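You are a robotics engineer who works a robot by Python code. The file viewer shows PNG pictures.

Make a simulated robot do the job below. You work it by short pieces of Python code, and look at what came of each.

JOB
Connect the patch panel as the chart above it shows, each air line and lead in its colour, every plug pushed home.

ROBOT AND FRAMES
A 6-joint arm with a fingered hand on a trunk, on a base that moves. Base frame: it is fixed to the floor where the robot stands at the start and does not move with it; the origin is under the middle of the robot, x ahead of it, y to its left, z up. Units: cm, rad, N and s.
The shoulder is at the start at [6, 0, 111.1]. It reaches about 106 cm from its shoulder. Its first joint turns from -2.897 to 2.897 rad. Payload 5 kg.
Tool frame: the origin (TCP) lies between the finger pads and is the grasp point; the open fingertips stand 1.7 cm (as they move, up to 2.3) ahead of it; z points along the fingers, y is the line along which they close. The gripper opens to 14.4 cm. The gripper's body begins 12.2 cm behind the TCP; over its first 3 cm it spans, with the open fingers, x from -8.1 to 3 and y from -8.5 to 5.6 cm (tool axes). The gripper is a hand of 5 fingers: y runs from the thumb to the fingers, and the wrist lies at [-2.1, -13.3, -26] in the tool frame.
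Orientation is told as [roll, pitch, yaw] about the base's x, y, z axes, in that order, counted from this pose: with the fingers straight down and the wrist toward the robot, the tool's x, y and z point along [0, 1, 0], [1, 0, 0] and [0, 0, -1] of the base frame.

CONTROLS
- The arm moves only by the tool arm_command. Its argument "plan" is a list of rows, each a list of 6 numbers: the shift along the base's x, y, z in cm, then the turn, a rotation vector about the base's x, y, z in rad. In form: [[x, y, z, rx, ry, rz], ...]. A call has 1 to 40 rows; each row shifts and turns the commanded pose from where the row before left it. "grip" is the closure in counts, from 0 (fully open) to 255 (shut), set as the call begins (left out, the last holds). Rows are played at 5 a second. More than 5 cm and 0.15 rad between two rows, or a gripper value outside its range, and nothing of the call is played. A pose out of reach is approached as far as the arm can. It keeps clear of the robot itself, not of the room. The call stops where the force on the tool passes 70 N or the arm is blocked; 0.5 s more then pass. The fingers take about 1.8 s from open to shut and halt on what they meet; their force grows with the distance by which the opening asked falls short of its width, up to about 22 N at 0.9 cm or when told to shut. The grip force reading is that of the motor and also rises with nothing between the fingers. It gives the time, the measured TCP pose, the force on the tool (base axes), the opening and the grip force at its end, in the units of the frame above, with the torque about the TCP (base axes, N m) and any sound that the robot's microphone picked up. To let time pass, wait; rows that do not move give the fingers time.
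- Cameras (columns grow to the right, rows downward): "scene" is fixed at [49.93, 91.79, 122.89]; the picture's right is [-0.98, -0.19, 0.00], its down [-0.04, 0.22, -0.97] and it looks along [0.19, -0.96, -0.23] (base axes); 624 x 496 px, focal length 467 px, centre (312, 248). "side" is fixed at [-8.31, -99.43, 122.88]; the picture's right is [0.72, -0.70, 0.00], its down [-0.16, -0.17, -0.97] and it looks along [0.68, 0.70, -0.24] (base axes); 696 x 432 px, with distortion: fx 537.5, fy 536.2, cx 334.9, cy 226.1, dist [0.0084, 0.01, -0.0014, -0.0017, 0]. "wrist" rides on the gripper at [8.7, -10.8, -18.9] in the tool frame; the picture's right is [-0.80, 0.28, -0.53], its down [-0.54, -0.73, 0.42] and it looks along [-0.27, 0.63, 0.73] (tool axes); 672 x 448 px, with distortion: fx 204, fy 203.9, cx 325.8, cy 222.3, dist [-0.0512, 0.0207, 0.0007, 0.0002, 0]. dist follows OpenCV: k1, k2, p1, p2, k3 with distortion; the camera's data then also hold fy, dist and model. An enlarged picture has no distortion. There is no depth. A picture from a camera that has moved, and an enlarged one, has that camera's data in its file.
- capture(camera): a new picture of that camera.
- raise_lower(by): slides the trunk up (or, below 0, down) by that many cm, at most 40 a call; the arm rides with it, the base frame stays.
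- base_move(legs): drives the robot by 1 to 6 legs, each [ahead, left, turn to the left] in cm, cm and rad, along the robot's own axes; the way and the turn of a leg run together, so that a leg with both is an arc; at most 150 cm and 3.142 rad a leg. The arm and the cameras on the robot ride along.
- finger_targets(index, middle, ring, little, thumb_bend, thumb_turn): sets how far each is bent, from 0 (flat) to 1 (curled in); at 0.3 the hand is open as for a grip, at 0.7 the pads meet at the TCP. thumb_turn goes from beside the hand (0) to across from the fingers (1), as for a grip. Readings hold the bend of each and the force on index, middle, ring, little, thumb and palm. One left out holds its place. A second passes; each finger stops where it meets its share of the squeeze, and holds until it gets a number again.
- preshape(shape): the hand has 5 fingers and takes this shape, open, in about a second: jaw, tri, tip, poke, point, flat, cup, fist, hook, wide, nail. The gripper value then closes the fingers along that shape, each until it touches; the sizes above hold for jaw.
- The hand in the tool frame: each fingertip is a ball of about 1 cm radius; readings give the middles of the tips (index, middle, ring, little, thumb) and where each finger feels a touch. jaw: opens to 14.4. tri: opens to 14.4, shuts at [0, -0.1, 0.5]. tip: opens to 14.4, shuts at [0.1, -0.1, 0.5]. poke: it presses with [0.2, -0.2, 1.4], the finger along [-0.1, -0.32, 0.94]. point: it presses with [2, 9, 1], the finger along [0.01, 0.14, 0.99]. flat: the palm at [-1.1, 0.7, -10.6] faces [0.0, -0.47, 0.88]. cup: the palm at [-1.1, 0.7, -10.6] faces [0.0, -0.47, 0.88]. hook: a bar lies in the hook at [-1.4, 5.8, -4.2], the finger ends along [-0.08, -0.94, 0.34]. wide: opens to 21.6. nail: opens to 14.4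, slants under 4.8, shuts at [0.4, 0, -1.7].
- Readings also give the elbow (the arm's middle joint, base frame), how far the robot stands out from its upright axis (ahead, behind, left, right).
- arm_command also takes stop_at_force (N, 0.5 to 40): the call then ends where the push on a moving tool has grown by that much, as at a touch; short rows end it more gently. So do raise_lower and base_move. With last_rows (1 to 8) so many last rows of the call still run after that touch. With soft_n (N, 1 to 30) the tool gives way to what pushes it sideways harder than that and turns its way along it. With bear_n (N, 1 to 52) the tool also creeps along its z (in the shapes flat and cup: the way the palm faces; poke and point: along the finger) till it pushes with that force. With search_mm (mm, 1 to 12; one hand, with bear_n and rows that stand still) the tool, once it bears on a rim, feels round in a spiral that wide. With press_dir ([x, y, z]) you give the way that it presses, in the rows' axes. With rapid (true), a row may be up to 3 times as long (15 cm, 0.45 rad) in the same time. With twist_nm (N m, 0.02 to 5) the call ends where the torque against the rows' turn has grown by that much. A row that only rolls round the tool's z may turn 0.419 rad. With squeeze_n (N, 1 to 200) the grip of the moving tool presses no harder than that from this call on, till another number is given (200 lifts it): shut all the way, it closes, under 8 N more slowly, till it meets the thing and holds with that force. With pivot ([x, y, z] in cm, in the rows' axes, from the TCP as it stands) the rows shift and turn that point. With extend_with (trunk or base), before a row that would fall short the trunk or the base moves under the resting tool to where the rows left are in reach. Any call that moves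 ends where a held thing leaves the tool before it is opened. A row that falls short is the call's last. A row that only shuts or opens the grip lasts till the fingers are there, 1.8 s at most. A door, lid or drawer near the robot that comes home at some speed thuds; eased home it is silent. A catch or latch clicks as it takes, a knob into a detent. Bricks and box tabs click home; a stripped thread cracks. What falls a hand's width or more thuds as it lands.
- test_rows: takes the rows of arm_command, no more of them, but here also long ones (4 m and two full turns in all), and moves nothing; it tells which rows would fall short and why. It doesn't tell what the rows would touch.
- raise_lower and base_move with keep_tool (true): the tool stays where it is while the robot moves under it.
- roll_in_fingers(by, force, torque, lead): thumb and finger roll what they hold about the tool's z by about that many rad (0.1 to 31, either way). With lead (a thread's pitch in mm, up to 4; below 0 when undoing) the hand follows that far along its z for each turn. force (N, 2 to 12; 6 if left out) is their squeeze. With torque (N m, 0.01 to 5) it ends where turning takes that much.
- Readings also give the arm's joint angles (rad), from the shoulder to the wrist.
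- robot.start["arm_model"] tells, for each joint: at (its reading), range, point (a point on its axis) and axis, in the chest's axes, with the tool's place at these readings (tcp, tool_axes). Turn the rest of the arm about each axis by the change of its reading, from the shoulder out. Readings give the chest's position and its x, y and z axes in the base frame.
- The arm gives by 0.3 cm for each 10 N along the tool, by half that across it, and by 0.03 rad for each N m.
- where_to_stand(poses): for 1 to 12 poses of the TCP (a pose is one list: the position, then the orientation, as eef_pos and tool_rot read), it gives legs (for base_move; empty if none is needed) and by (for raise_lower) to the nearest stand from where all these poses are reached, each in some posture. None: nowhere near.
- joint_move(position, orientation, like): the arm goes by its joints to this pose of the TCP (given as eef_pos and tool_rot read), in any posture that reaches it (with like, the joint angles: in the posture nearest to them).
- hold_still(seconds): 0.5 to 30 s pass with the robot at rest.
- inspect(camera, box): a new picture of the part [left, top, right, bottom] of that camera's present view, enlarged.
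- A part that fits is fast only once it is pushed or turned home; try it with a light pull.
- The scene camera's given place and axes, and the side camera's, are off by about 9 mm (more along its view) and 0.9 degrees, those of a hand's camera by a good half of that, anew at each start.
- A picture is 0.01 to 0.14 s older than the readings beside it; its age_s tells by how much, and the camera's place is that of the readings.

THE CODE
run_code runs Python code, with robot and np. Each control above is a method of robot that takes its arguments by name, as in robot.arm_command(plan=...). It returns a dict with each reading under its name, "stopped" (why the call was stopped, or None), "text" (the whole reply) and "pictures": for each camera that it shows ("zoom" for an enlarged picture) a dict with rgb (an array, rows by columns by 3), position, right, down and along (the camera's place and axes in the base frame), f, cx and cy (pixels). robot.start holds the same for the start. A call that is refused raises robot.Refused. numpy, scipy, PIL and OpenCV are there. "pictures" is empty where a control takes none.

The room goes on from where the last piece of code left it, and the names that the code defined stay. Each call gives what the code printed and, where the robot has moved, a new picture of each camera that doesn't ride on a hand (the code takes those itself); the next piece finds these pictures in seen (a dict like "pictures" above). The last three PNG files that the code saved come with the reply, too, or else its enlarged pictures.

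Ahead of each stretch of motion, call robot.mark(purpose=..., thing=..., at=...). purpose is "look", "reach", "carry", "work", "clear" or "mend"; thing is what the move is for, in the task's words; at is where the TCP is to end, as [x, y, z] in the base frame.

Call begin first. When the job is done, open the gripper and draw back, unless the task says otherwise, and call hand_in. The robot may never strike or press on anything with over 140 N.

Request:
begin()

```text
The code runs in /workdir/runs/start0.
t: 0.0
eef_pos: [29.77, -40.13, 114.48]
tool_rot: [0.001, 0.0, 0.0]
force: [0.3, -0.6, 0.3]
moment: [0.01, 0.02, -0.01]
width: 14.34
grip_force: 0.1
shape: jaw
bend: [0.3, 0.3, 0.3, 0.3, 0.3, 0.97]
finger forces: [0.1, 0.0, 0.0, 0.1, 0.0, 0.0]
fingertips: [[0.94, 8.08, 0.53], [-1.63, 8.22, 0.57], [-3.85, 8.26, -0.01], [-6.13, 8.09, -2.67], [0.0, -8.33, 0.3]]
joint angles: [1.328, -0.035, 0.0, 1.85, 0.246, 1.461, -1.948]
elbow: [6.82, -2.64, 146.83]
trunk travel left (down, up): [-52.0, 7.0]
robot x, y, heading: [-0.21, 0.03, -0.003]
stands out: [40.5, 31.9, 31.9, 49.0]
chest position: [-0.09, -0.11, 111.05]
chest axes: [[1.0, 0.0, 0.0], [0.0, 1.0, 0.0006], [0.0, -0.0006, 1.0]]
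at 0 s; pictures: scene, side
```

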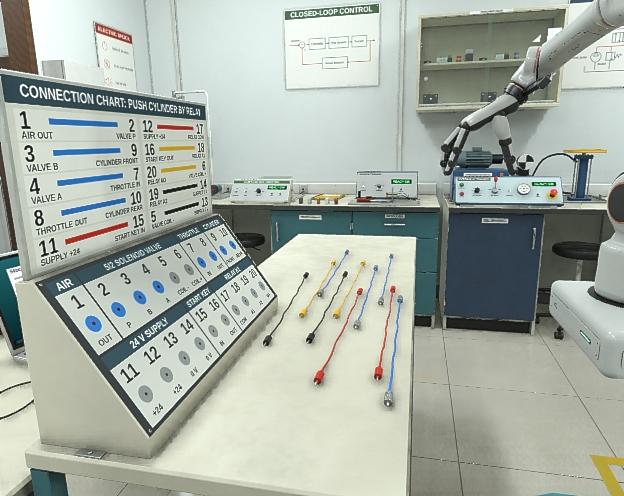

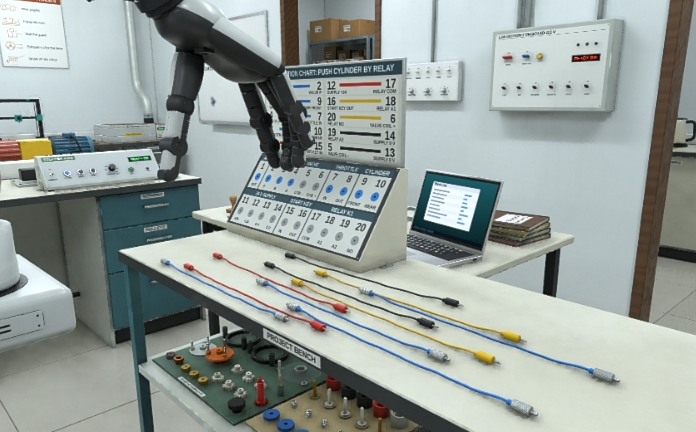

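```python
import numpy as np, cv2, json
from PIL import Image
print(robot.start.keys())
for k,v in robot.start.items():
    if k not in('pictures','text'): print(k,v)
for c,p in robot.start['pictures'].items():
    print(c,{k:v for k,v in p.items() if k!='rgb'})
r=robot.inspect(camera='scene',box=[0,60,230,290])
print(r['text'])
print({k:v for k,v in r['pictures']['zoom'].items() if k!='rgb'}, r['pictures']['zoom']['rgb'].shape)
r=robot.inspect(camera='scene',box=[30,205,290,445])
r=robot.inspect(camera='scene',box=[245,235,425,415])
```

```text
dict_keys(['stopped', 'text', 't', 'eef_pos', 'tool_rot', 'force', 'moment', 'width', 'grip_force', 'shape', 'bend', 'finger forces', 'fingertips', 'joint angles', 'elbow', 'trunk travel left (down, up)', 'robot x, y, heading', 'stands out', 'chest position', 'chest axes', 'pictures', 'arm_model'])
stopped None
t 0.0
eef_pos [29.77, -40.13, 114.48]
tool_rot [0.001, 0.0, 0.0]
force [0.3, -0.6, 0.3]
moment [0.01, 0.02, -0.01]
width 14.34
grip_force 0.1
shape jaw
bend [0.3, 0.3, 0.3, 0.3, 0.3, 0.97]
finger forces [0.1, 0.0, 0.0, 0.1, 0.0, 0.0]
fingertips [[0.94, 8.08, 0.53], [-1.63, 8.22, 0.57], [-3.85, 8.26, -0.01], [-6.13, 8.09, -2.67], [0.0, -8.33, 0.3]]
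joint angles [1.328, -0.035, 0.0, 1.85, 0.246, 1.461, -1.948]
elbow [6.82, -2.64, 146.83]
trunk travel left (down, up) [-52.0, 7.0]
robot x, y, heading [-0.21, 0.03, -0.003]
stands out [40.5, 31.9, 31.9, 49.0]
chest position [-0.09, -0.11, 111.05]
chest axes [[1.0, 0.0, 0.0], [0.0, 1.0, 0.0006], [0.0, -0.0006, 1.0]]
arm_model {'at': [1.32837, -0.0356, 0.0, 1.84987, 0.24662, 1.46014, -1.94726], 'range': [[-2.86234, 2.86234], [-1.46608, 2.05949], [0.0, 0.0], [0.03491, 2.56563], [-2.86234, 2.86234], [-2.86234, 2.86234], [-3.00197, 3.00197]], 'point': [[6.0, 0.06, -17.14], [6.0, 0.07, 0.02], [5.91, 0.44, 10.63], [6.64, -2.49, 35.52], [9.92, -15.77, 36.16], [16.43, -42.06, 29.45], [20.63, -42.07, 23.85]], 'axis': [[0.0, -0.0006, -1.0], [0.9707, 0.2401, -0.0001], [0.0, 0.0, 0.0], [0.9707, 0.2401, -0.0001], [0.233, -0.9423, -0.2405], [0.944, -0.319, 0.0847], [0.6013, -0.0008, -0.799]], 'slides': [False, False, False, False, False, False, False], 'tcp': [29.74, -39.95, 3.42], 'tool_axes': [[0.0007, 1.0, -0.0005], [1.0, -0.0007, -0.0006], [-0.0006, -0.0005, -1.0]]}
scene {'position': array([ 49.93,  91.79, 122.89]), 'right': array([-0.9812, -0.193 ,  0.    ]), 'down': array([-0.0443,  0.2249, -0.9734]), 'along': array([ 0.1879, -0.9551, -0.2293]), 'f': 467.0, 'cx': 312.0, 'cy': 248.0, 'age_s': 0.109}
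wrist {'position': array([ 19.06, -31.35, 133.34]), 'right': array([ 0.2852, -0.7967,  0.5329]), 'down': array([-0.7267, -0.5423, -0.4218]), 'along': array([ 0.625 , -0.267 , -0.7336]), 'f': 204.0, 'cx': 325.8, 'cy': 222.3, 'fy': 203.9, 'dist': array([-0.0512,  0.0207,  0.0007,  0.0002,  0.    ]), 'model': 'radial', 'age_s': 0.026}
side {'position': array([ -8.31, -99.43, 122.88]), 'right': array([ 0.718, -0.696,  0.   ]), 'down': array([-0.1649, -0.1702, -0.9715]), 'along': array([ 0.6762,  0.6976, -0.237 ]), 'f': 537.5, 'cx': 334.9, 'cy': 226.1, 'fy': 536.2, 'dist': array([ 0.0084,  0.01  , -0.0014, -0.0017,  0.    ]), 'model': 'radial', 'age_s': 0.086}
2.16 times; it has an f, cx and cy of its own
{'position': array([ 49.93,  91.79, 122.89]), 'right': array([-0.9812, -0.193 ,  0.    ]), 'down': array([-0.0443,  0.2249, -0.9734]), 'along': array([ 0.1879, -0.9551, -0.2293]), 'f': 1007.1, 'cx': 672.8, 'cy': 405.4, 'age_s': 0.109} (496, 624, 3)
at 0 s; pictures: 002_zoom.png, 003_zoom.png, 004_zoom.png
```

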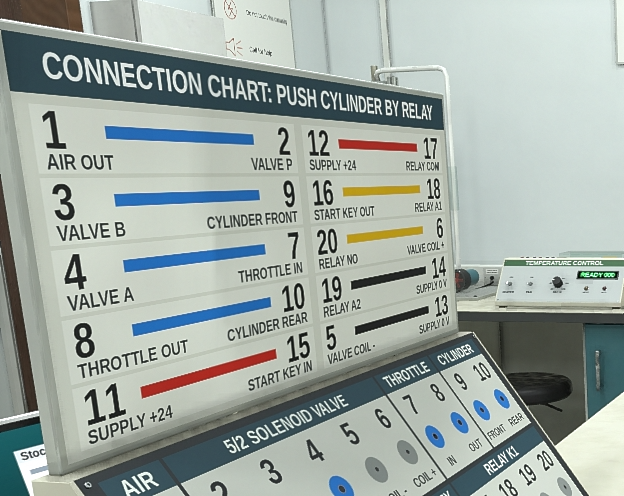

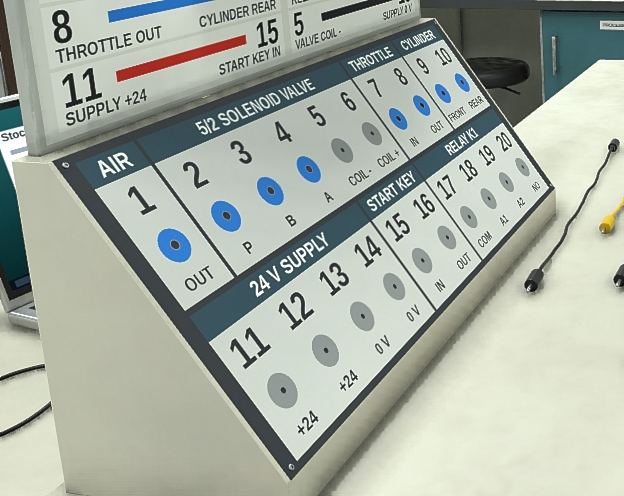

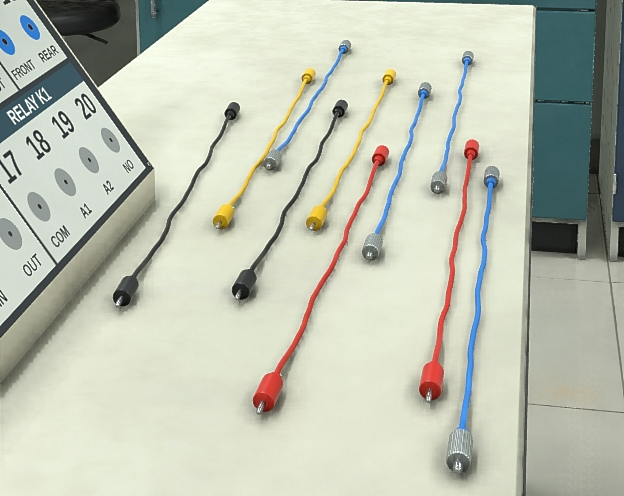

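```python
import pickle, os
def save(p,name,scale=1):
    im=Image.fromarray(p['rgb'])
    if scale!=1: im=im.resize((int(im.width*scale),int(im.height*scale)),Image.LANCZOS)
    im.save(name)
Z={}
def zoom(cam,box,name=None):
    r=robot.inspect(camera=cam,box=[int(b) for b in box]); p=r['pictures']['zoom']
    if name: Z[name]=p
    return p
p=zoom('side',[215,150,415,275],'side_panel'); save(p,'a.png',1.5)
p=zoom('side',[150,235,400,390],'side_leadsL'); save(p,'b.png',1.5)
r=robot.capture(camera='wrist'); Z['w0']=r['pictures']['wrist']; save(Z['w0'],'c.png',1.5)
print(r['text'])
```

```text
taken
at 0 s; pictures: a.png, b.png, c.png
```

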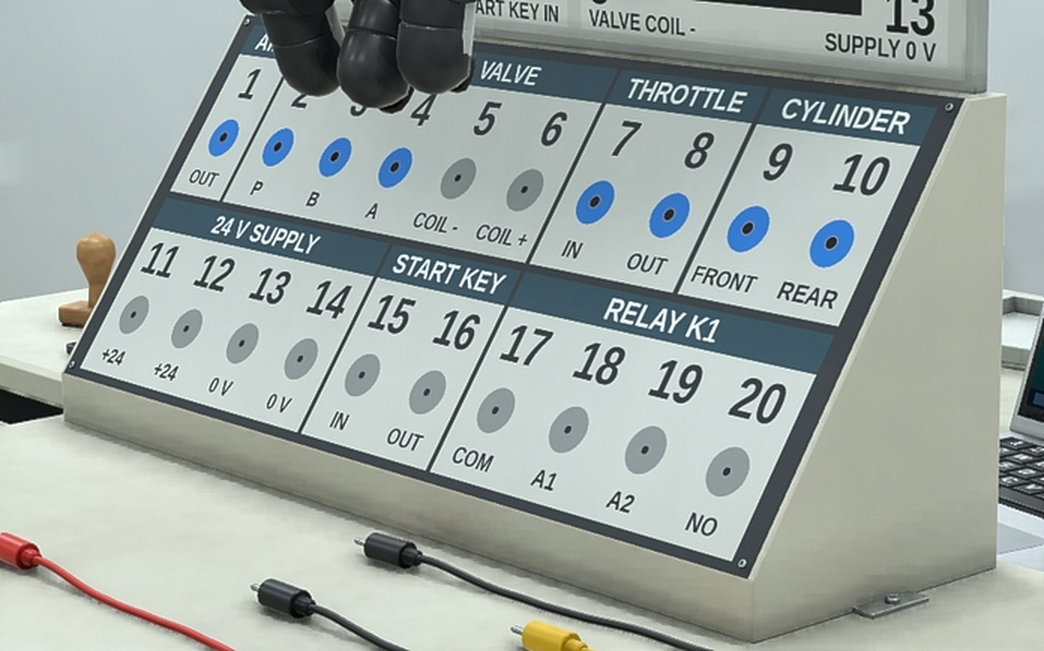

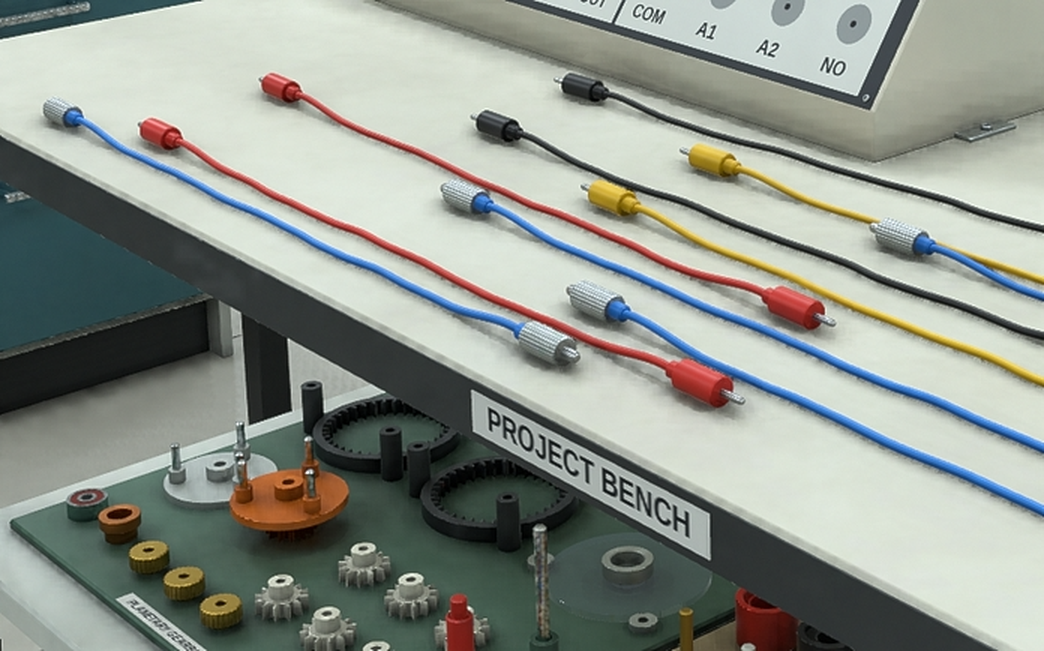

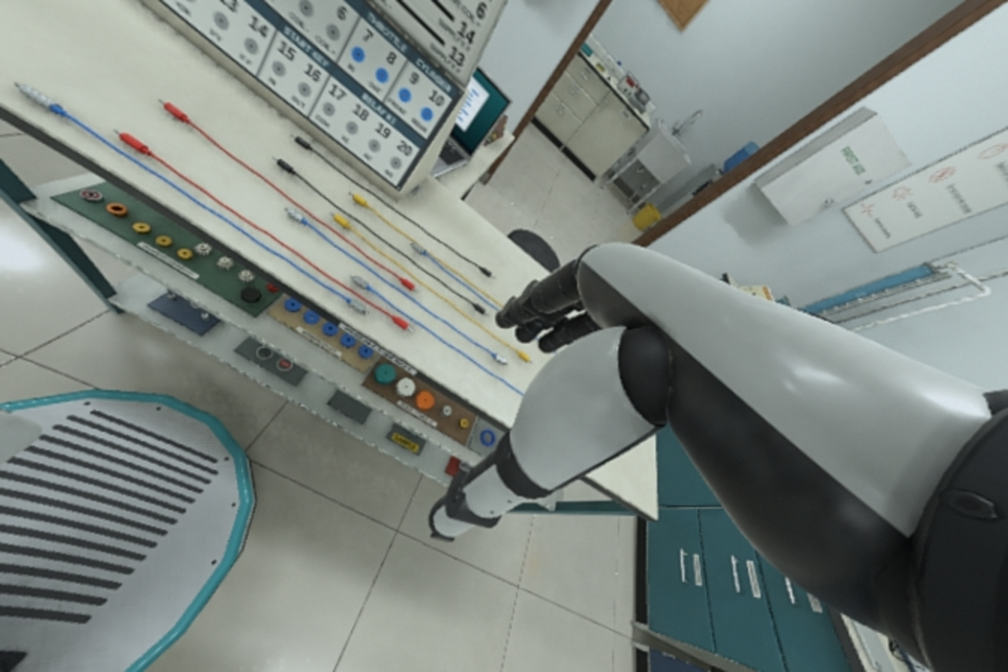

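```python
def ray(p,u,v):
    if 'dist' in p and p.get('dist') is not None and np.any(np.array(p['dist'])!=0):
        K=np.array([[p['f'],0,p['cx']],[0,p.get('fy',p['f']),p['cy']],[0,0,1]])
        x,y=cv2.undistortPointsIter(np.array([[[u,v]]],float),K,np.array(p['dist'],float),None,None,(3,100,1e-10))[0,0]
    else:
        x=(u-p['cx'])/p['f']; y=(v-p['cy'])/p.get('fy',p['f'])
    d=np.array(p['right'])*x+np.array(p['down'])*y+np.array(p['along'])
    return np.array(p['position'],float),d/np.linalg.norm(d)
def proj(p,X):
    X=np.atleast_2d(X)-p['position']
    c=np.stack([X@p['right'],X@p['down'],X@p['along']],1)
    if 'dist' in p and p.get('dist') is not None:
        K=np.array([[p['f'],0,p['cx']],[0,p.get('fy',p['f']),p['cy']],[0,0,1]])
        return cv2.projectPoints(c,np.zeros(3),np.zeros(3),K,np.array(p['dist'],float))[0][:,0]
    return np.stack([p['cx']+p['f']*c[:,0]/c[:,2],p['cy']+p.get('fy',p['f'])*c[:,1]/c[:,2]],1)
def tri(rays):
    A=np.zeros((3,3));b=np.zeros(3)
    for o,d in rays:
        M=np.eye(3)-np.outer(d,d);A+=M;b+=M@o
    X=np.linalg.solve(A,b)
    return X,[float(np.linalg.norm(np.cross(X-o,d))) for o,d in rays]
def onz(p,u,v,z):
    o,d=ray(p,u,v); return o+d*(z-o[2])/d[2]
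np.set_printoptions(precision=3,suppress=True,linewidth=160)
p=zoom('scene',[70,225,290,410],'sc_panel');print({k:v for k,v in p.items() if k!='rgb'})
p=zoom('side',[225,160,400,262],'sd_panel');print({k:v for k,v in p.items() if k!='rgb'})
p=zoom('side',[380,270,640,430],'sd_leadsR')
```

```text
{'position': array([ 49.93,  91.79, 122.89]), 'right': array([-0.981, -0.193,  0.   ]), 'down': array([-0.044,  0.225, -0.973]), 'along': array([ 0.188, -0.955, -0.229]), 'f': 1252.1, 'cx': 665.9, 'cy': 61.7, 'age_s': 0.109}
{'position': array([ -8.31, -99.43, 122.88]), 'right': array([ 0.718, -0.696,  0.   ]), 'down': array([-0.165, -0.17 , -0.972]), 'along': array([ 0.676,  0.698, -0.237]), 'f': 2138.5, 'cx': 436.7, 'cy': 277.1, 'age_s': 0.086}
at 0 s; pictures: 008_zoom.png, 009_zoom.png, 010_zoom.png
```

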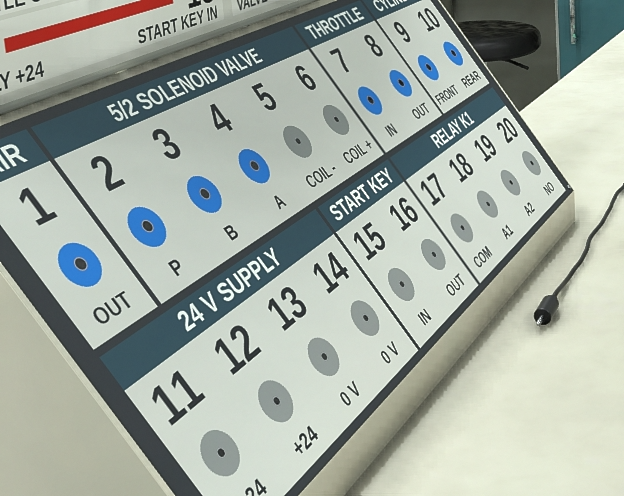

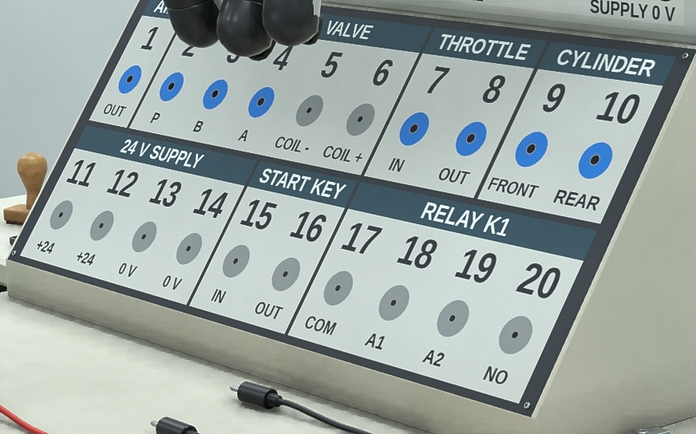

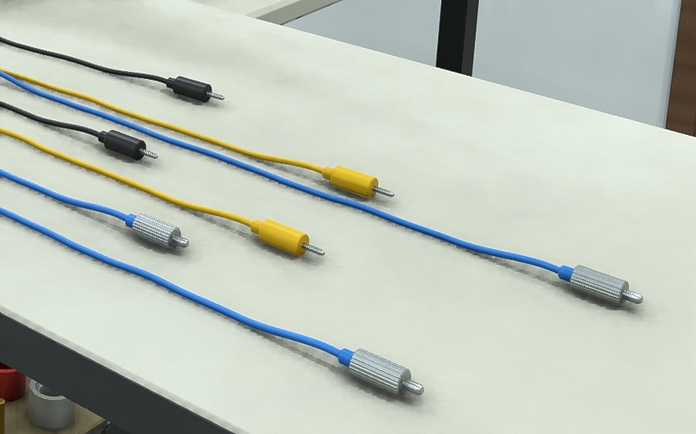

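```python
sc0={1:(80,264),2:(147,226),3:(204,194),4:(254,166),5:(297,142),6:(336,120),7:(370,100),8:(401,83),9:(428,67),10:(453,53),
11:(221,452),12:(276,401),13:(324,357),14:(366,318),15:(402,284),16:(434,254),17:(462,228),18:(488,204),19:(511,182),20:(532,163)}
sd0={1:(130,79),2:(171,86),3:(215,94),4:(261,102),5:(309,110),6:(360,119),7:(414,129),8:(470,139),9:(531,149),10:(595,160),
11:(61,215),12:(101,225),13:(144,237),14:(189,248),15:(236,261),16:(285,274),17:(338,288),18:(393,302),19:(452,318),20:(515,335)}
def darkc(p,u,v,r=5):
    g=p['rgb'].astype(float).max(2)
    for it in range(3):
        u0,v0=int(round(u)),int(round(v))
        w=g[v0-r:v0+r+1,u0-r:u0+r+1]
        thr=(np.median(w[[0,-1]])+w.min())/2+10
        m=np.clip(thr-w,0,None)
        yy,xx=np.mgrid[v0-r:v0+r+1,u0-r:u0+r+1]
        u=(m*xx).sum()/m.sum();v=(m*yy).sum()/m.sum()
    return u,v
sc={k:darkc(Z['sc_panel'],*v,r=6) for k,v in sc0.items()}
sd={k:darkc(Z['sd_panel'],*v,r=6) for k,v in sd0.items()}
S0={}
for k in sc:
    X,e=tri([ray(Z['sc_panel'],*sc[k]),ray(Z['sd_panel'],*sd[k])]);S0[k]=X
    print(k,np.round(sc[k],1),np.round(sd[k],1),X,np.round(e,2))
```

```text
1 [ 80.3 263.4] [129.2  78.6] [91.255 38.276 97.989] [0.04 0.04]
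2 [147.  225.6] [170.8  85.8] [91.098 32.678 98.017] [0.06 0.06]
3 [204.4 193.2] [214.5  93.3] [90.942 27.078 98.043] [0.09 0.09]
4 [254.1 165.2] [260.4 101.3] [90.788 21.489 98.063] [0.12 0.12]
5 [297.7 140.8] [308.6 109.9] [90.628 15.9   98.073] [0.15 0.15]
6 [336.  118.8] [359.5 118.7] [90.486 10.307 98.103] [0.16 0.16]
7 [370.   99.4] [413.4 128. ] [90.348  4.712 98.126] [0.19 0.19]
8 [400.7  82.3] [470.3 137.8] [90.2   -0.885 98.138] [0.23 0.23]
9 [428.2  66.8] [530.5 148.3] [90.057 -6.484 98.154] [0.25 0.25]
10 [453.1  52.7] [594.5 159.4] [ 89.922 -12.081  98.173] [0.28 0.28]
11 [220.8 452.3] [ 60.4 214.4] [84.231 38.288 88.026] [0.07 0.07]
12 [276.3 400.5] [100.8 225.1] [84.066 32.685 88.059] [0.08 0.08]
13 [323.9 356.1] [143.3 236.3] [83.906 27.089 88.09 ] [0.1 0.1]
14 [365.4 317.4] [188.  248.1] [83.743 21.491 88.122] [0.12 0.12]
15 [401.5 283.7] [235.1 260.6] [83.594 15.905 88.142] [0.14 0.14]
16 [433.5 253.9] [284.9 273.7] [83.446 10.322 88.167] [0.17 0.17]
17 [462.  227.2] [337.3 287.7] [83.295  4.731 88.19 ] [0.18 0.18]
18 [487.7 203.6] [393.  302.3] [83.146 -0.865 88.208] [0.22 0.22]
19 [510.7 181.9] [451.9 317.8] [83.002 -6.456 88.242] [0.23 0.23]
20 [531.4 162.5] [514.5 334.5] [ 82.869 -12.046  88.254] [0.25 0.25]
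at 0 s; pictures: none, as the robot has not moved
```

```python
p=zoom('scene',[305,340,409,422],'sc_l1');save(p,'a.png',1.5)
p=zoom('scene',[255,283,359,365],'sc_l2');save(p,'b.png',1.5)
p=zoom('scene',[298,240,412,330],'sc_l3');save(p,'c.png',1.5)
```

```text
at 0 s; pictures: a.png, b.png, c.png
```

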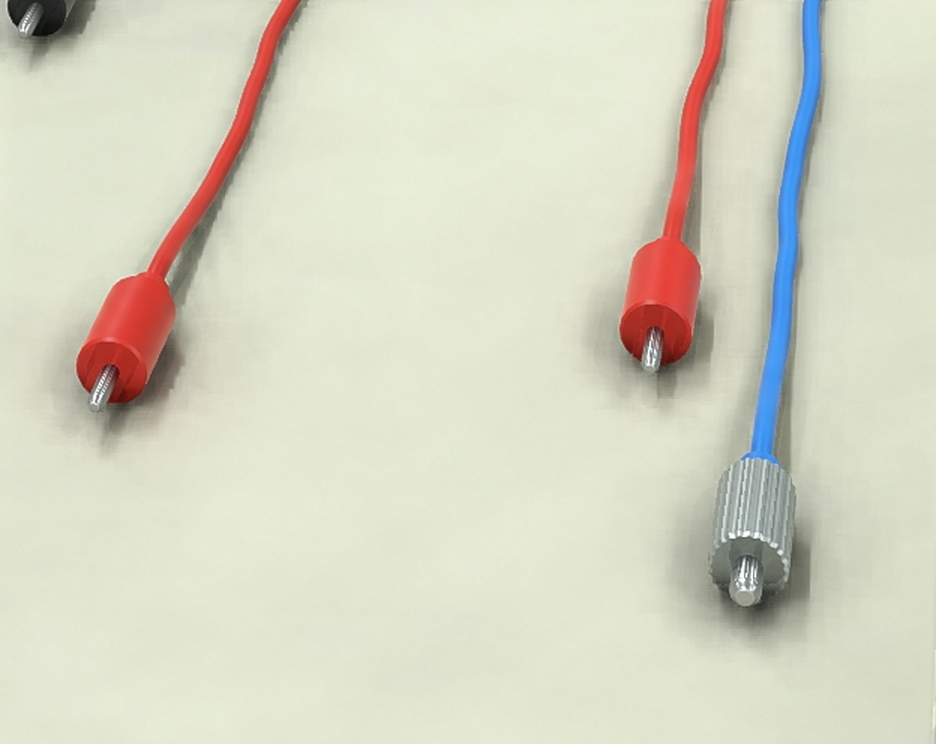

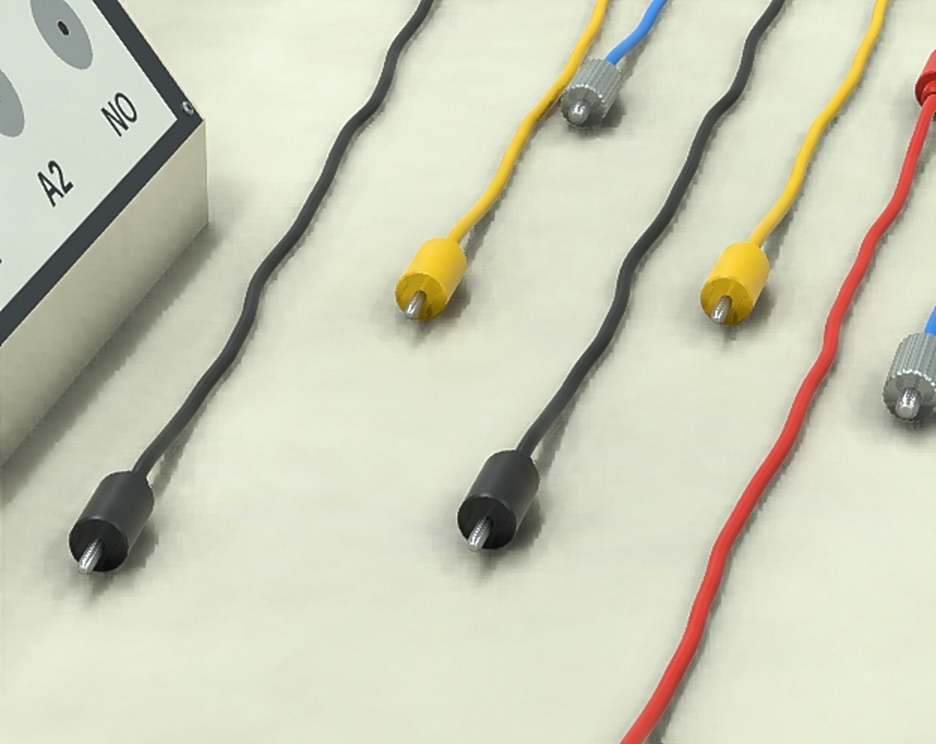

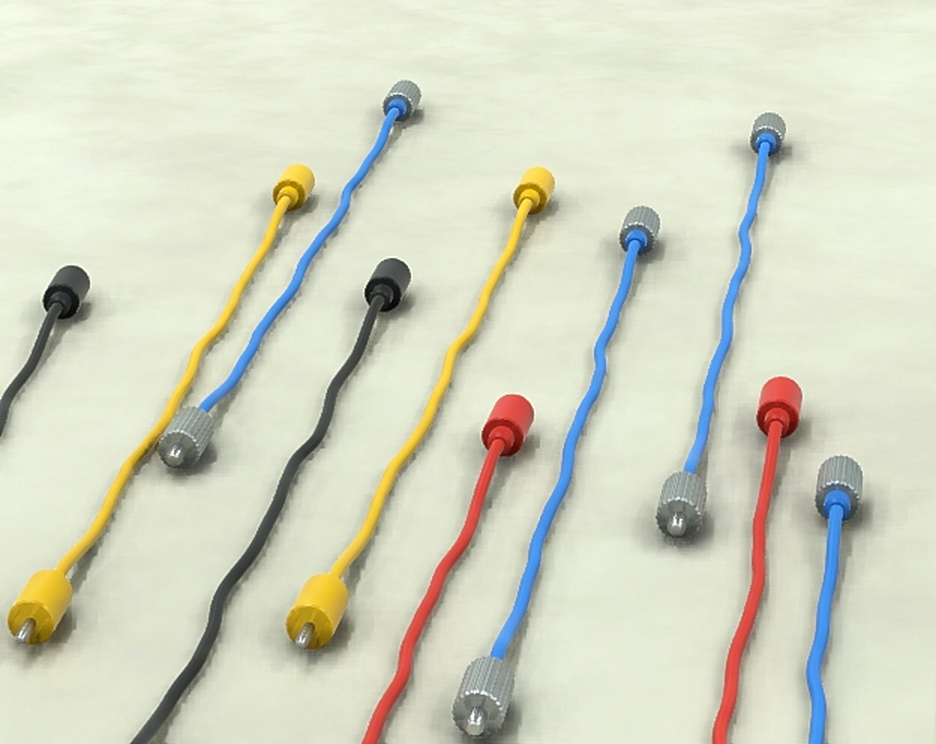

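```python
p=zoom('side',[155,235,310,331],'sd_l1');save(p,'a.png',1.5)
p=zoom('side',[250,255,390,342],'sd_l2');save(p,'b.png',1.5)
p=zoom('side',[405,285,545,372],'sd_l3');save(p,'c.png',1.5)
p=zoom('side',[500,350,630,431],'sd_l4')
```

```text
at 0 s; pictures: a.png, b.png, c.png
```

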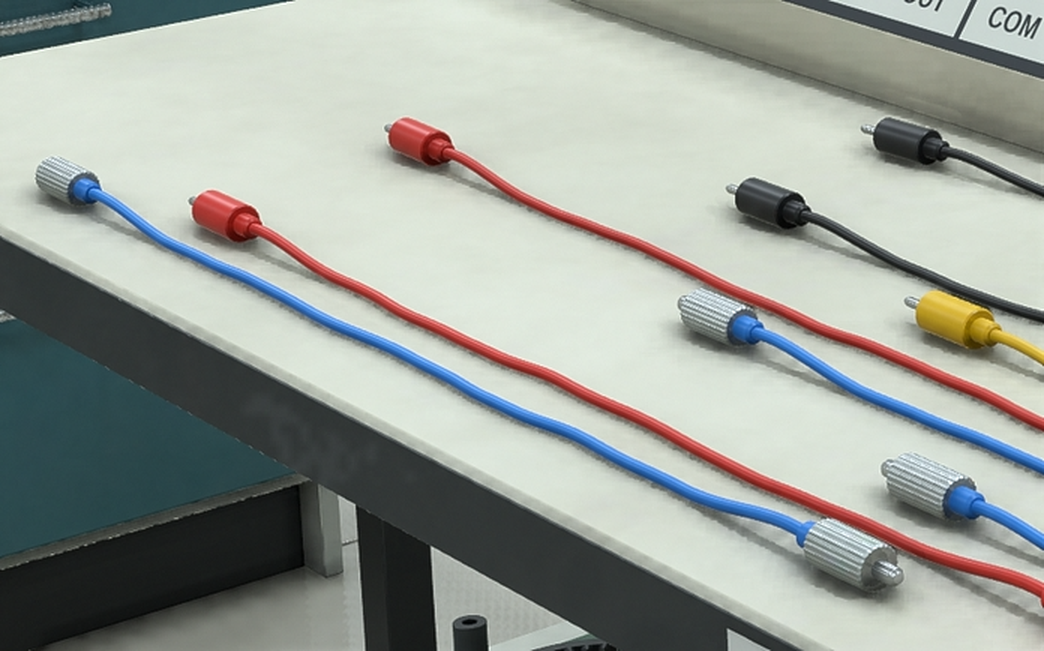

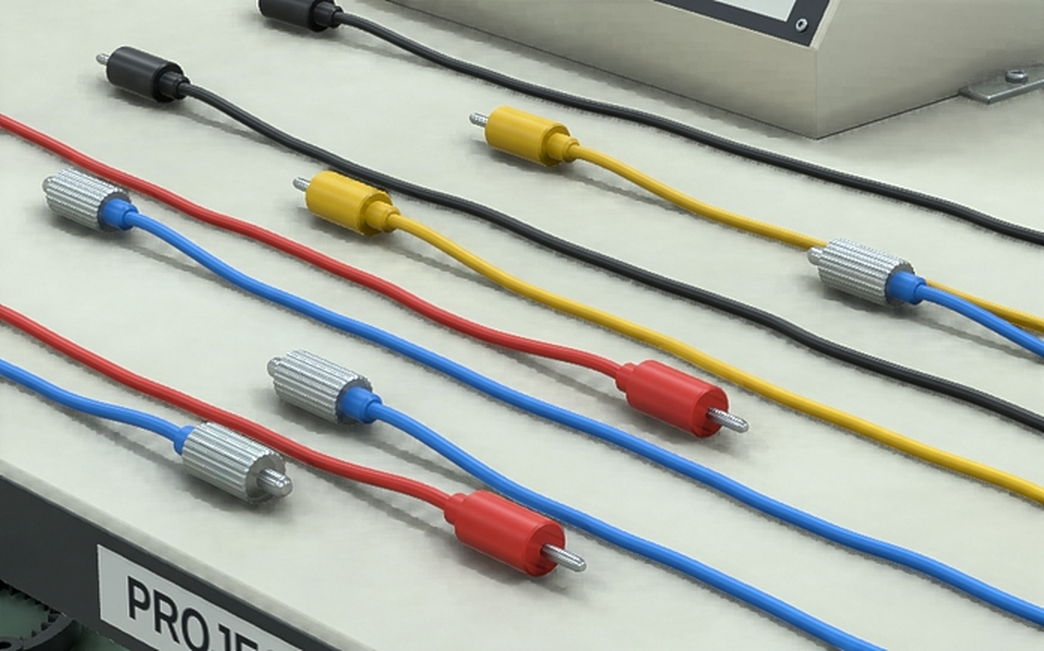

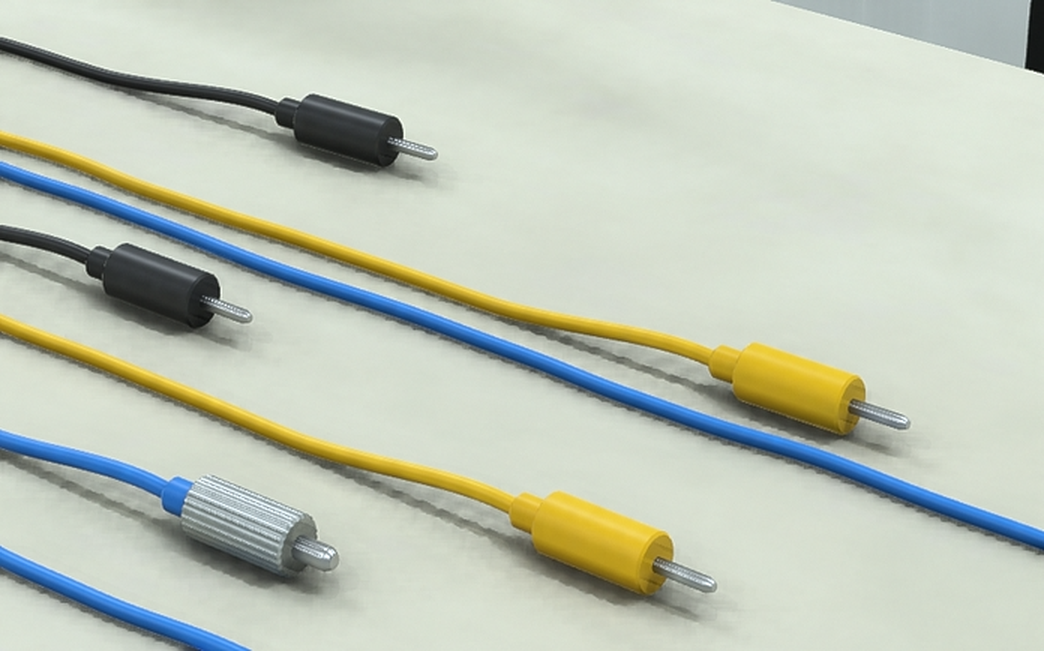

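```python
def R(name,u,v,s=1.5): return ray(Z[name],(u+0.5)/s-0.5,(v+0.5)/s-0.5)
scp={'R2a':('sc_l1',126,339),'R1a':('sc_l1',659,304),'B1a':('sc_l1',752,524),
'K2a':('sc_l2',111,522),'K1a':('sc_l2',498,500),'Y2a':('sc_l2',431,278),'Y1a':('sc_l2',734,283),'B4a':('sc_l2',591,92),
'B3a':('sc_l3',484,695),'B2a':('sc_l3',681,503),'K2b':('sc_l3',66,291),'Y2b':('sc_l3',293,187),'B4b':('sc_l3',402,99),'K1b':('sc_l3',387,283),'Y1b':('sc_l3',533,189),'B3b':('sc_l3',639,228),'B2b':('sc_l3',768,133),'R2b':('sc_l3',507,424),'R1b':('sc_l3',779,406),'B1b':('sc_l3',839,485)}
sdp={'B1a':('sd_l1',66,180),'R1a':('sd_l1',221,214),'R2a':('sd_l1',417,141),'K2a':('sd_l1',904,140),
'K1a':('sd_l2',139,73),'Y2a':('sd_l2',526,136),'Y1a':('sd_l2',347,202),'B3a':('sd_l2',86,200),'B2a':('sd_l2',321,386),'B4a':('sd_l2',863,272),'R2b':('sd_l2',676,399),'R1b':('sd_l2',508,533),'B1b':('sd_l2',233,461),
'K2b':('sd_l3',348,130),'K1b':('sd_l3',161,286),'Y2b':('sd_l3',799,389),'Y1b':('sd_l3',602,543),'B3b':('sd_l3',249,525),'B4b':('sd_leadsR',600,286,1),'B2b':('sd_leadsR',380,373,1)}
P0={}
for k in sorted(scp):
    X,e=tri([R(*scp[k]),R(*sdp[k])]);P0[k]=X;print(k,X,np.round(e,2))
# dims
def onpl(r,n,p):
    o,d=r;return o+d*((p-o)@n)/(d@n)
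for k,pts in {'Y1b':[(530,522),(660,567),(717,587),(512,512)],'B3b':[(190,502),(298,549),(338,560),(165,493)],'Y2b':[(738,370),(853,407),(910,424),(712,360)]}.items():
    print(k,[onpl(R('sd_l3',*q),np.array([1,0,0]),P0[k])-P0[k] for q in pts])
for nm,k,w in [('sc_l1','R1a',74),('sc_l1','B1a',81),('sc_l1','R2a',72)]:
    p=Z[nm];print(k,w/1.5/p['f']*((P0[k]+[0,1.7,0]-p['position'])@p['along']))
```

```text
B1a [50.93  23.006 82.173] [0.04 0.04]
B1b [ 49.719 -25.07   82.454] [0.07 0.07]
B2a [ 54.542 -22.7    82.376] [0.09 0.09]
B2b [ 53.394 -71.121  82.416] [0.23 0.23]
B3a [59.021 -6.36  82.267] [0.08 0.08]
B3b [ 57.886 -54.677  82.41 ] [0.2 0.2]
B4a [ 71.004 -26.831  82.226] [0.23 0.23]
B4b [ 69.855 -75.479  82.292] [0.42 0.42]
K1a [67.879  2.695 82.158] [0.1 0.1]
K1b [ 66.74  -45.806  82.281] [0.26 0.26]
K2a [76.5    5.275 82.067] [0.17 0.17]
K2b [ 78.54  -43.195  82.178] [0.38 0.38]
R1a [53.01  15.282 82.186] [0.02 0.02]
R1b [ 51.815 -32.995  82.387] [0.09 0.09]
R2a [63.144 18.452 82.085] [0.05 0.05]
R2b [ 60.664 -29.772  82.291] [0.15 0.15]
Y1a [ 64.475 -11.935  82.218] [0.14 0.14]
Y1b [ 62.573 -60.33   82.331] [0.28 0.28]
Y2a [ 72.506 -11.079  82.138] [0.2 0.2]
Y2b [ 72.414 -59.539  82.227] [0.39 0.39]
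Y1b [array([-0.   ,  1.587,  0.162]), array([-0.   , -1.494,  0.272]), array([-0.   , -2.797,  0.312]), array([-0.   ,  2.033,  0.233])]
B3b [array([0.   , 1.413, 0.209]), array([ 0.   , -1.371,  0.142]), array([ 0.   , -2.362,  0.261]), array([0.   , 2.073, 0.182])]
Y2b [array([0.   , 1.366, 0.388]), array([-0.   , -1.48 ,  0.438]), array([ 0.   , -2.843,  0.493]), array([0.   , 2.03 , 0.416])]
R1a 1.4324899958741428
B1a 1.41835265406213
R2a 1.3749297150495747
at 0 s; pictures: none, as the robot has not moved
```

```python
def show(r,keys=('t','stopped','eef_pos','tool_rot','force','moment','width','grip_force','finger forces','fingertips','bend','joint angles')):
    print({k:r.get(k) for k in keys})
robot.mark(purpose='reach',thing='black lead plug',at=[76.5,5.3,83])
r=robot.preshape(shape='tip');print(r['text'])
p=zoom('side',[100,0,400,200],'h1');save(p,'a.png',1.5)
p=zoom('scene',[430,60,570,185],'h2');save(p,'b.png',1.5)
r=robot.capture(camera='wrist');save(r['pictures']['wrist'],'c.png',1.5)
```

```text
t: 0.9
eef_pos: [29.73, -40.1, 114.46]
tool_rot: [0.001, 0.0, -0.002]
force: [1.0, 0.6, 0.4]
moment: [0.02, 0.0, -0.02]
width: 14.0
grip_force: 0.0
shape: tip
bend: [0.32, 0.9, 0.94, 0.92, 0.31, 0.97]
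finger forces: [0.0, 0.0, 0.1, 0.1, 0.0, 0.0]
fingertips: [[0.11, 7.57, 0.65], [-1.27, -0.44, -5.98], [-3.64, -1.0, -7.56], [-5.19, -1.32, -7.76], [0.0, -8.33, 0.3]]
joint angles: [1.328, -0.037, 0.0, 1.852, 0.248, 1.459, -1.946]
elbow: [6.74, -2.26, 146.73]
trunk travel left (down, up): [-52.0, 7.0]
robot x, y, heading: [-0.21, 0.03, -0.003]
stands out: [38.7, 31.9, 31.9, 48.9]
chest position: [-0.1, -0.1, 111.05]
chest axes: [[1.0, 0.0, 0.0001], [0.0, 1.0, 0.0006], [-0.0001, -0.0006, 1.0]]
at 1 s; pictures: scene, side, a.png, b.png, c.png
```

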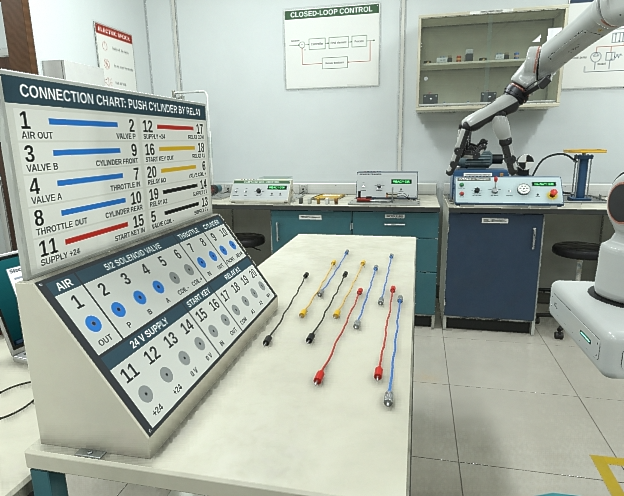

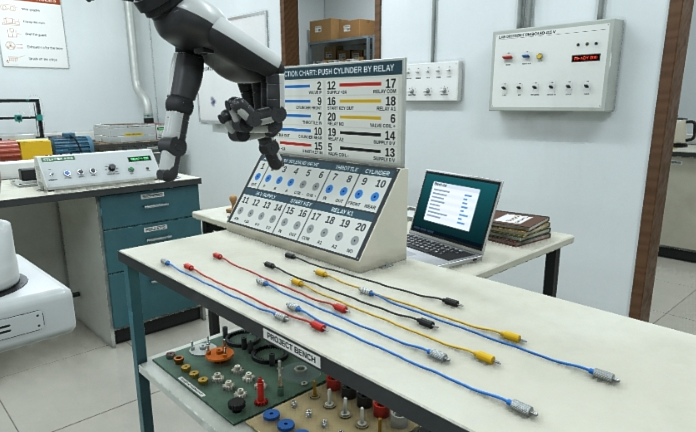

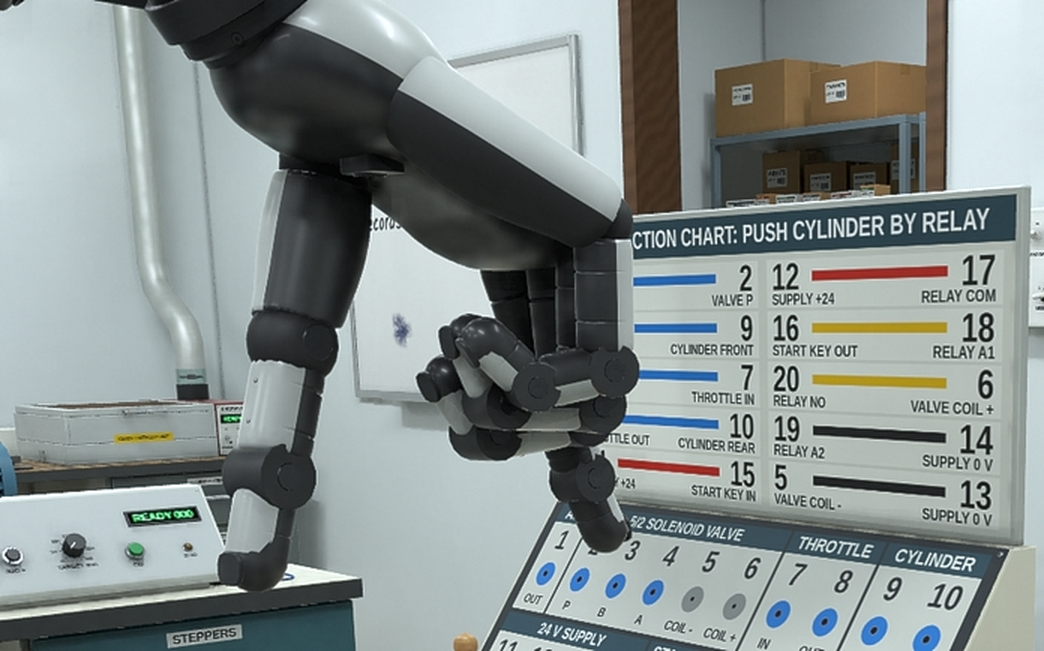

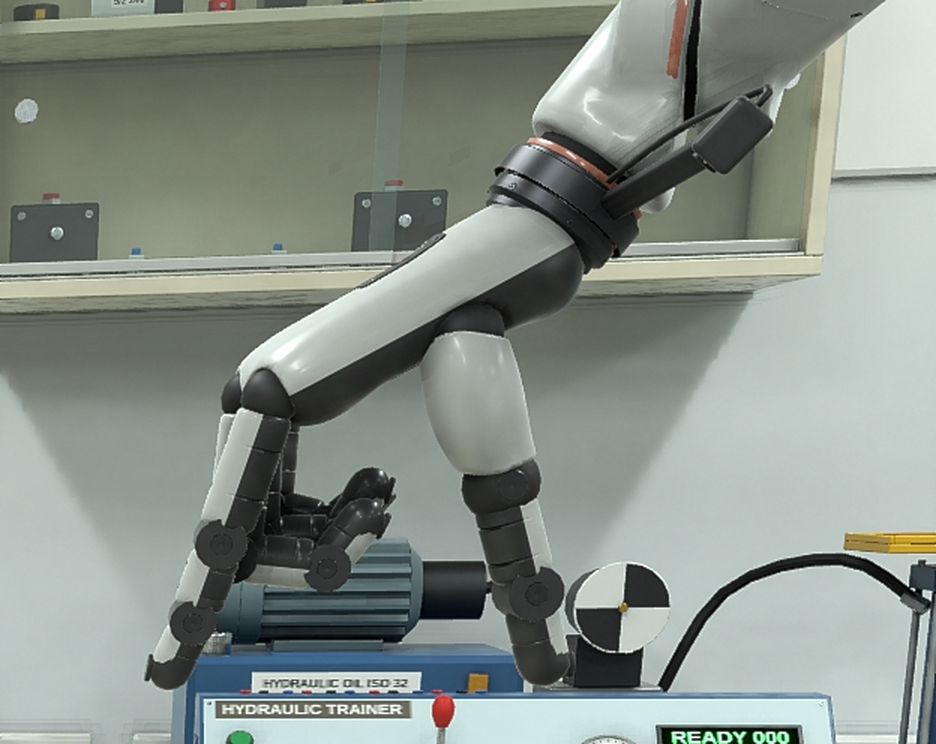

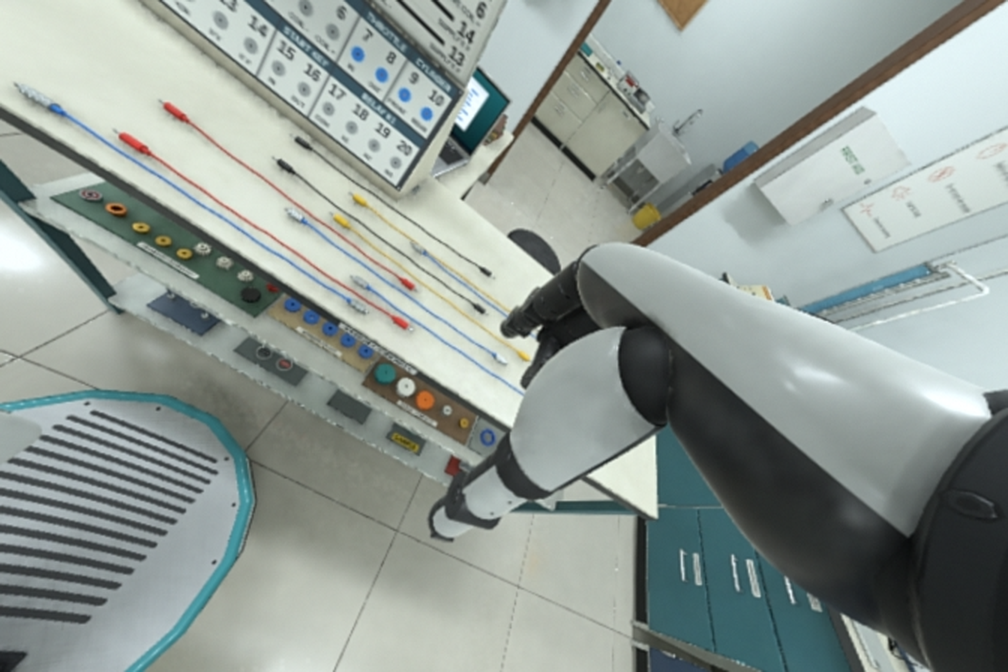

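```python
from scipy.spatial.transform import Rotation as Rot
A=np.array([S0[k] for k in range(1,21)])
ey=(A[0]-A[9]+A[10]-A[19]);ey/=np.linalg.norm(ey)
eu=(A[:10].mean(0)-A[10:].mean(0));print(np.linalg.norm(eu),eu@ey);eu-=ey*(eu@ey);eu/=np.linalg.norm(eu)
en=np.cross(eu,ey)
print(ey,eu,en,np.degrees(np.arcsin(eu[2])))
c=A.mean(0)
tr=onpl(R('side_panel',965,97),en,c);br=onpl(R('side_panel',750,578),en,c);tl=onpl(R('side_panel',243,12),en,c);bl=onpl(R('side_panel',66,371),en,c)
print(tr,br,tl,bl)
for q in [(752,641),(1004,95),(996,570),(985,90)]: print(q,onpl(R('side_panel',*q),ey,tr))
print('chart top right',onpl(R('h1',1030,187),ey,tr))
S=robot.start['pictures']
for q in [(0,70),(209,107),(213,213),(28,280)]: print('chart scene',q,onpl(ray(S['scene'],*q),np.array([1,-0.027,0]),tr+[0.7,0,0]))
for q in [(299,234),(416,237),(410,495),(25,455)]: print('table',onz(S['scene'],*q,81.5))
for q in [(119,251),(225,229),(695,345),(480,431)]: print('table',onz(S['side'],*q,81.5))
R0=np.array([[0,1,0],[1,0,0],[0,0,-1.]]).T
def Rtool(rpy): return Rot.from_euler('xyz',rpy).as_matrix()@R0
T=np.array([29.73,-40.1,114.46])
def tl_(X): return R0.T@(X-T)
for nm,a,b in [('idx tip',(607,530),(168,668)),('thumb tip',(248,568),(541,662)),('thumb ip',(272,472),(527,592)),('idx dip',(580,475),(197,622)),('mid dip',(480,437),(322,568)),('mid tip',(438,383),(368,517))]:
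    X,e=tri([R('h1',*a),R('h2',*b)]);print(nm,tl_(X),np.round(e,2))
```

```text
12.180301226619317 0.13248378257178628
[ 0.027  1.    -0.004] [ 0.578 -0.012  0.816] [-0.816  0.024  0.578] 54.684249438035074
[ 94.836 -16.108 105.326] [ 80.262 -16.225  84.768] [ 96.262  42.628 104.88 ] [81.73  41.899 84.406]
(752, 641) [ 80.862 -15.831  81.52 ]
(1004, 95) [ 97.689 -16.185 105.164]
(996, 570) [ 98.139 -16.295  81.296]
(985, 90) [ 96.277 -16.146 105.53 ]
chart top right [ 96.    -16.033 131.451]
chart scene (0, 70) [ 97.1    41.794 130.66 ]
chart scene (209, 107) [ 95.558 -15.312 129.946]
chart scene (213, 213) [ 95.575 -14.66  105.014]
chart scene (28, 280) [ 97.109  42.151 105.022]
table [  94.717 -106.034   81.5  ]
table [  44.    -109.448   81.5  ]
table [47.625 43.03  81.5  ]
table [98.242 45.637 81.5  ]
table [47.577 42.546 81.5  ]
table [81.979 43.814 81.5  ]
table [ 94.111 -81.613  81.5  ]
table [ 46.589 -69.202  81.5  ]
idx tip [0.186 8.358 0.656] [0.14 0.14]
thumb tip [ 0.624 -7.664  0.432] [0.52 0.52]
thumb ip [ 0.93  -6.523 -2.788] [0.24 0.24]
idx dip [ 0.693  7.331 -1.574] [0.01 0.01]
mid dip [ 0.062  2.026 -3.71 ] [0.25 0.25]
mid tip [ 0.259  0.304 -5.897] [0.28 0.28]
at 1 s; pictures: none, as the robot has not moved
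```

```python
AM=robot.start['arm_model']
q0=np.array(AM['at']);PT=np.array(AM['point']);AX=np.array(AM['axis']);RG=np.array(AM['range'])
JI=[0,1,3,4,5,6]
for i in JI: AX[i]/=np.linalg.norm(AX[i])
Rt0=np.array(AM['tool_axes']).T; u_,_,v_=np.linalg.svd(Rt0);Rt0=u_@v_; Pt0=np.array(AM['tcp'])
def rodr(a,t):
    K=np.array([[0,-a[2],a[1]],[a[2],0,-a[0]],[-a[1],a[0],0]]);return np.eye(3)+np.sin(t)*K+(1-np.cos(t))*K@K
def fk(q,full=False):
    Rr=np.eye(3);t=np.zeros(3);pts=[];axs=[]
    for i in JI:
        pts.append(Rr@PT[i]+t);axs.append(Rr@AX[i])
        Ri=rodr(AX[i],q[i]-q0[i]);ti=PT[i]-Ri@PT[i]
        t=Rr@ti+t;Rr=Rr@Ri
    P=Rr@Pt0+t;Rm=Rr@Rt0
    return (P,Rm,np.array(pts),np.array(axs)) if full else (P,Rm)
def rotvec(M): return cv2.Rodrigues(M)[0][:,0]
def ik(P,Rm,q,its=60):
    q=np.array(q,float)
    for it in range(its):
        p,r,pts,axs=fk(q,True)
        e=np.r_[(P-p)/30,rotvec(Rm@r.T)]
        if np.linalg.norm(e)<1e-4: break
        J=np.vstack([np.cross(axs,p-pts).T/30,axs.T])
        dq=J.T@np.linalg.solve(J@J.T+1e-3*np.eye(6),e)
        m=np.abs(dq).max()
        if m>0.4:dq*=0.4/m
        q[JI]+=dq; q=np.clip(q,RG[:,0],RG[:,1])
    return q,np.linalg.norm(e)
# all in base frame w/ chest pos C and heading h
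def Rz(a): return rodr(np.array([0,0,1.]),a)
def ikb(P,Rm,q,C,h=0): return ik(Rz(-h)@(P-C),Rz(-h)@Rm,q)
p,r_,pts,axs=fk(q0,True);print(pts,p)
for i in range(5):
    # closest distance between successive axes
    n=np.cross(axs[i],axs[i+1]);print(i,np.degrees(np.arccos(axs[i]@axs[i+1])), (pts[i+1]-pts[i])@n/max(np.linalg.norm(n),1e-9))
W=Pt0+Rt0@np.array([-2.1,-13.3,-26]);print(W,[np.linalg.norm(np.cross(W-pts[i],axs[i])) for i in (3,4,5)])
save(seen['scene'],'a.png',1)
p=zoom('scene',[400,0,624,400]);
```

```text
[[  6.     0.06 -17.14]
 [  6.     0.07   0.02]
 [  6.64  -2.49  35.52]
 [  9.92 -15.77  36.16]
 [ 16.43 -42.06  29.45]
 [ 20.63 -42.07  23.85]] [ 29.74 -39.95   3.42]
0 90.00252456960553 0.0002873405806094145
1 0.0 0.0
2 90.00281212600966 -3.910934684393542
3 59.99054316195834 -0.0017765160409645969
4 59.98686698537161 -0.008315112149297766
[ 16.454 -42.028  29.429] [np.float64(0.047959444160588255), np.float64(0.044182310321583), np.float64(0.04097319811170068)]
at 1 s; pictures: a.png
```

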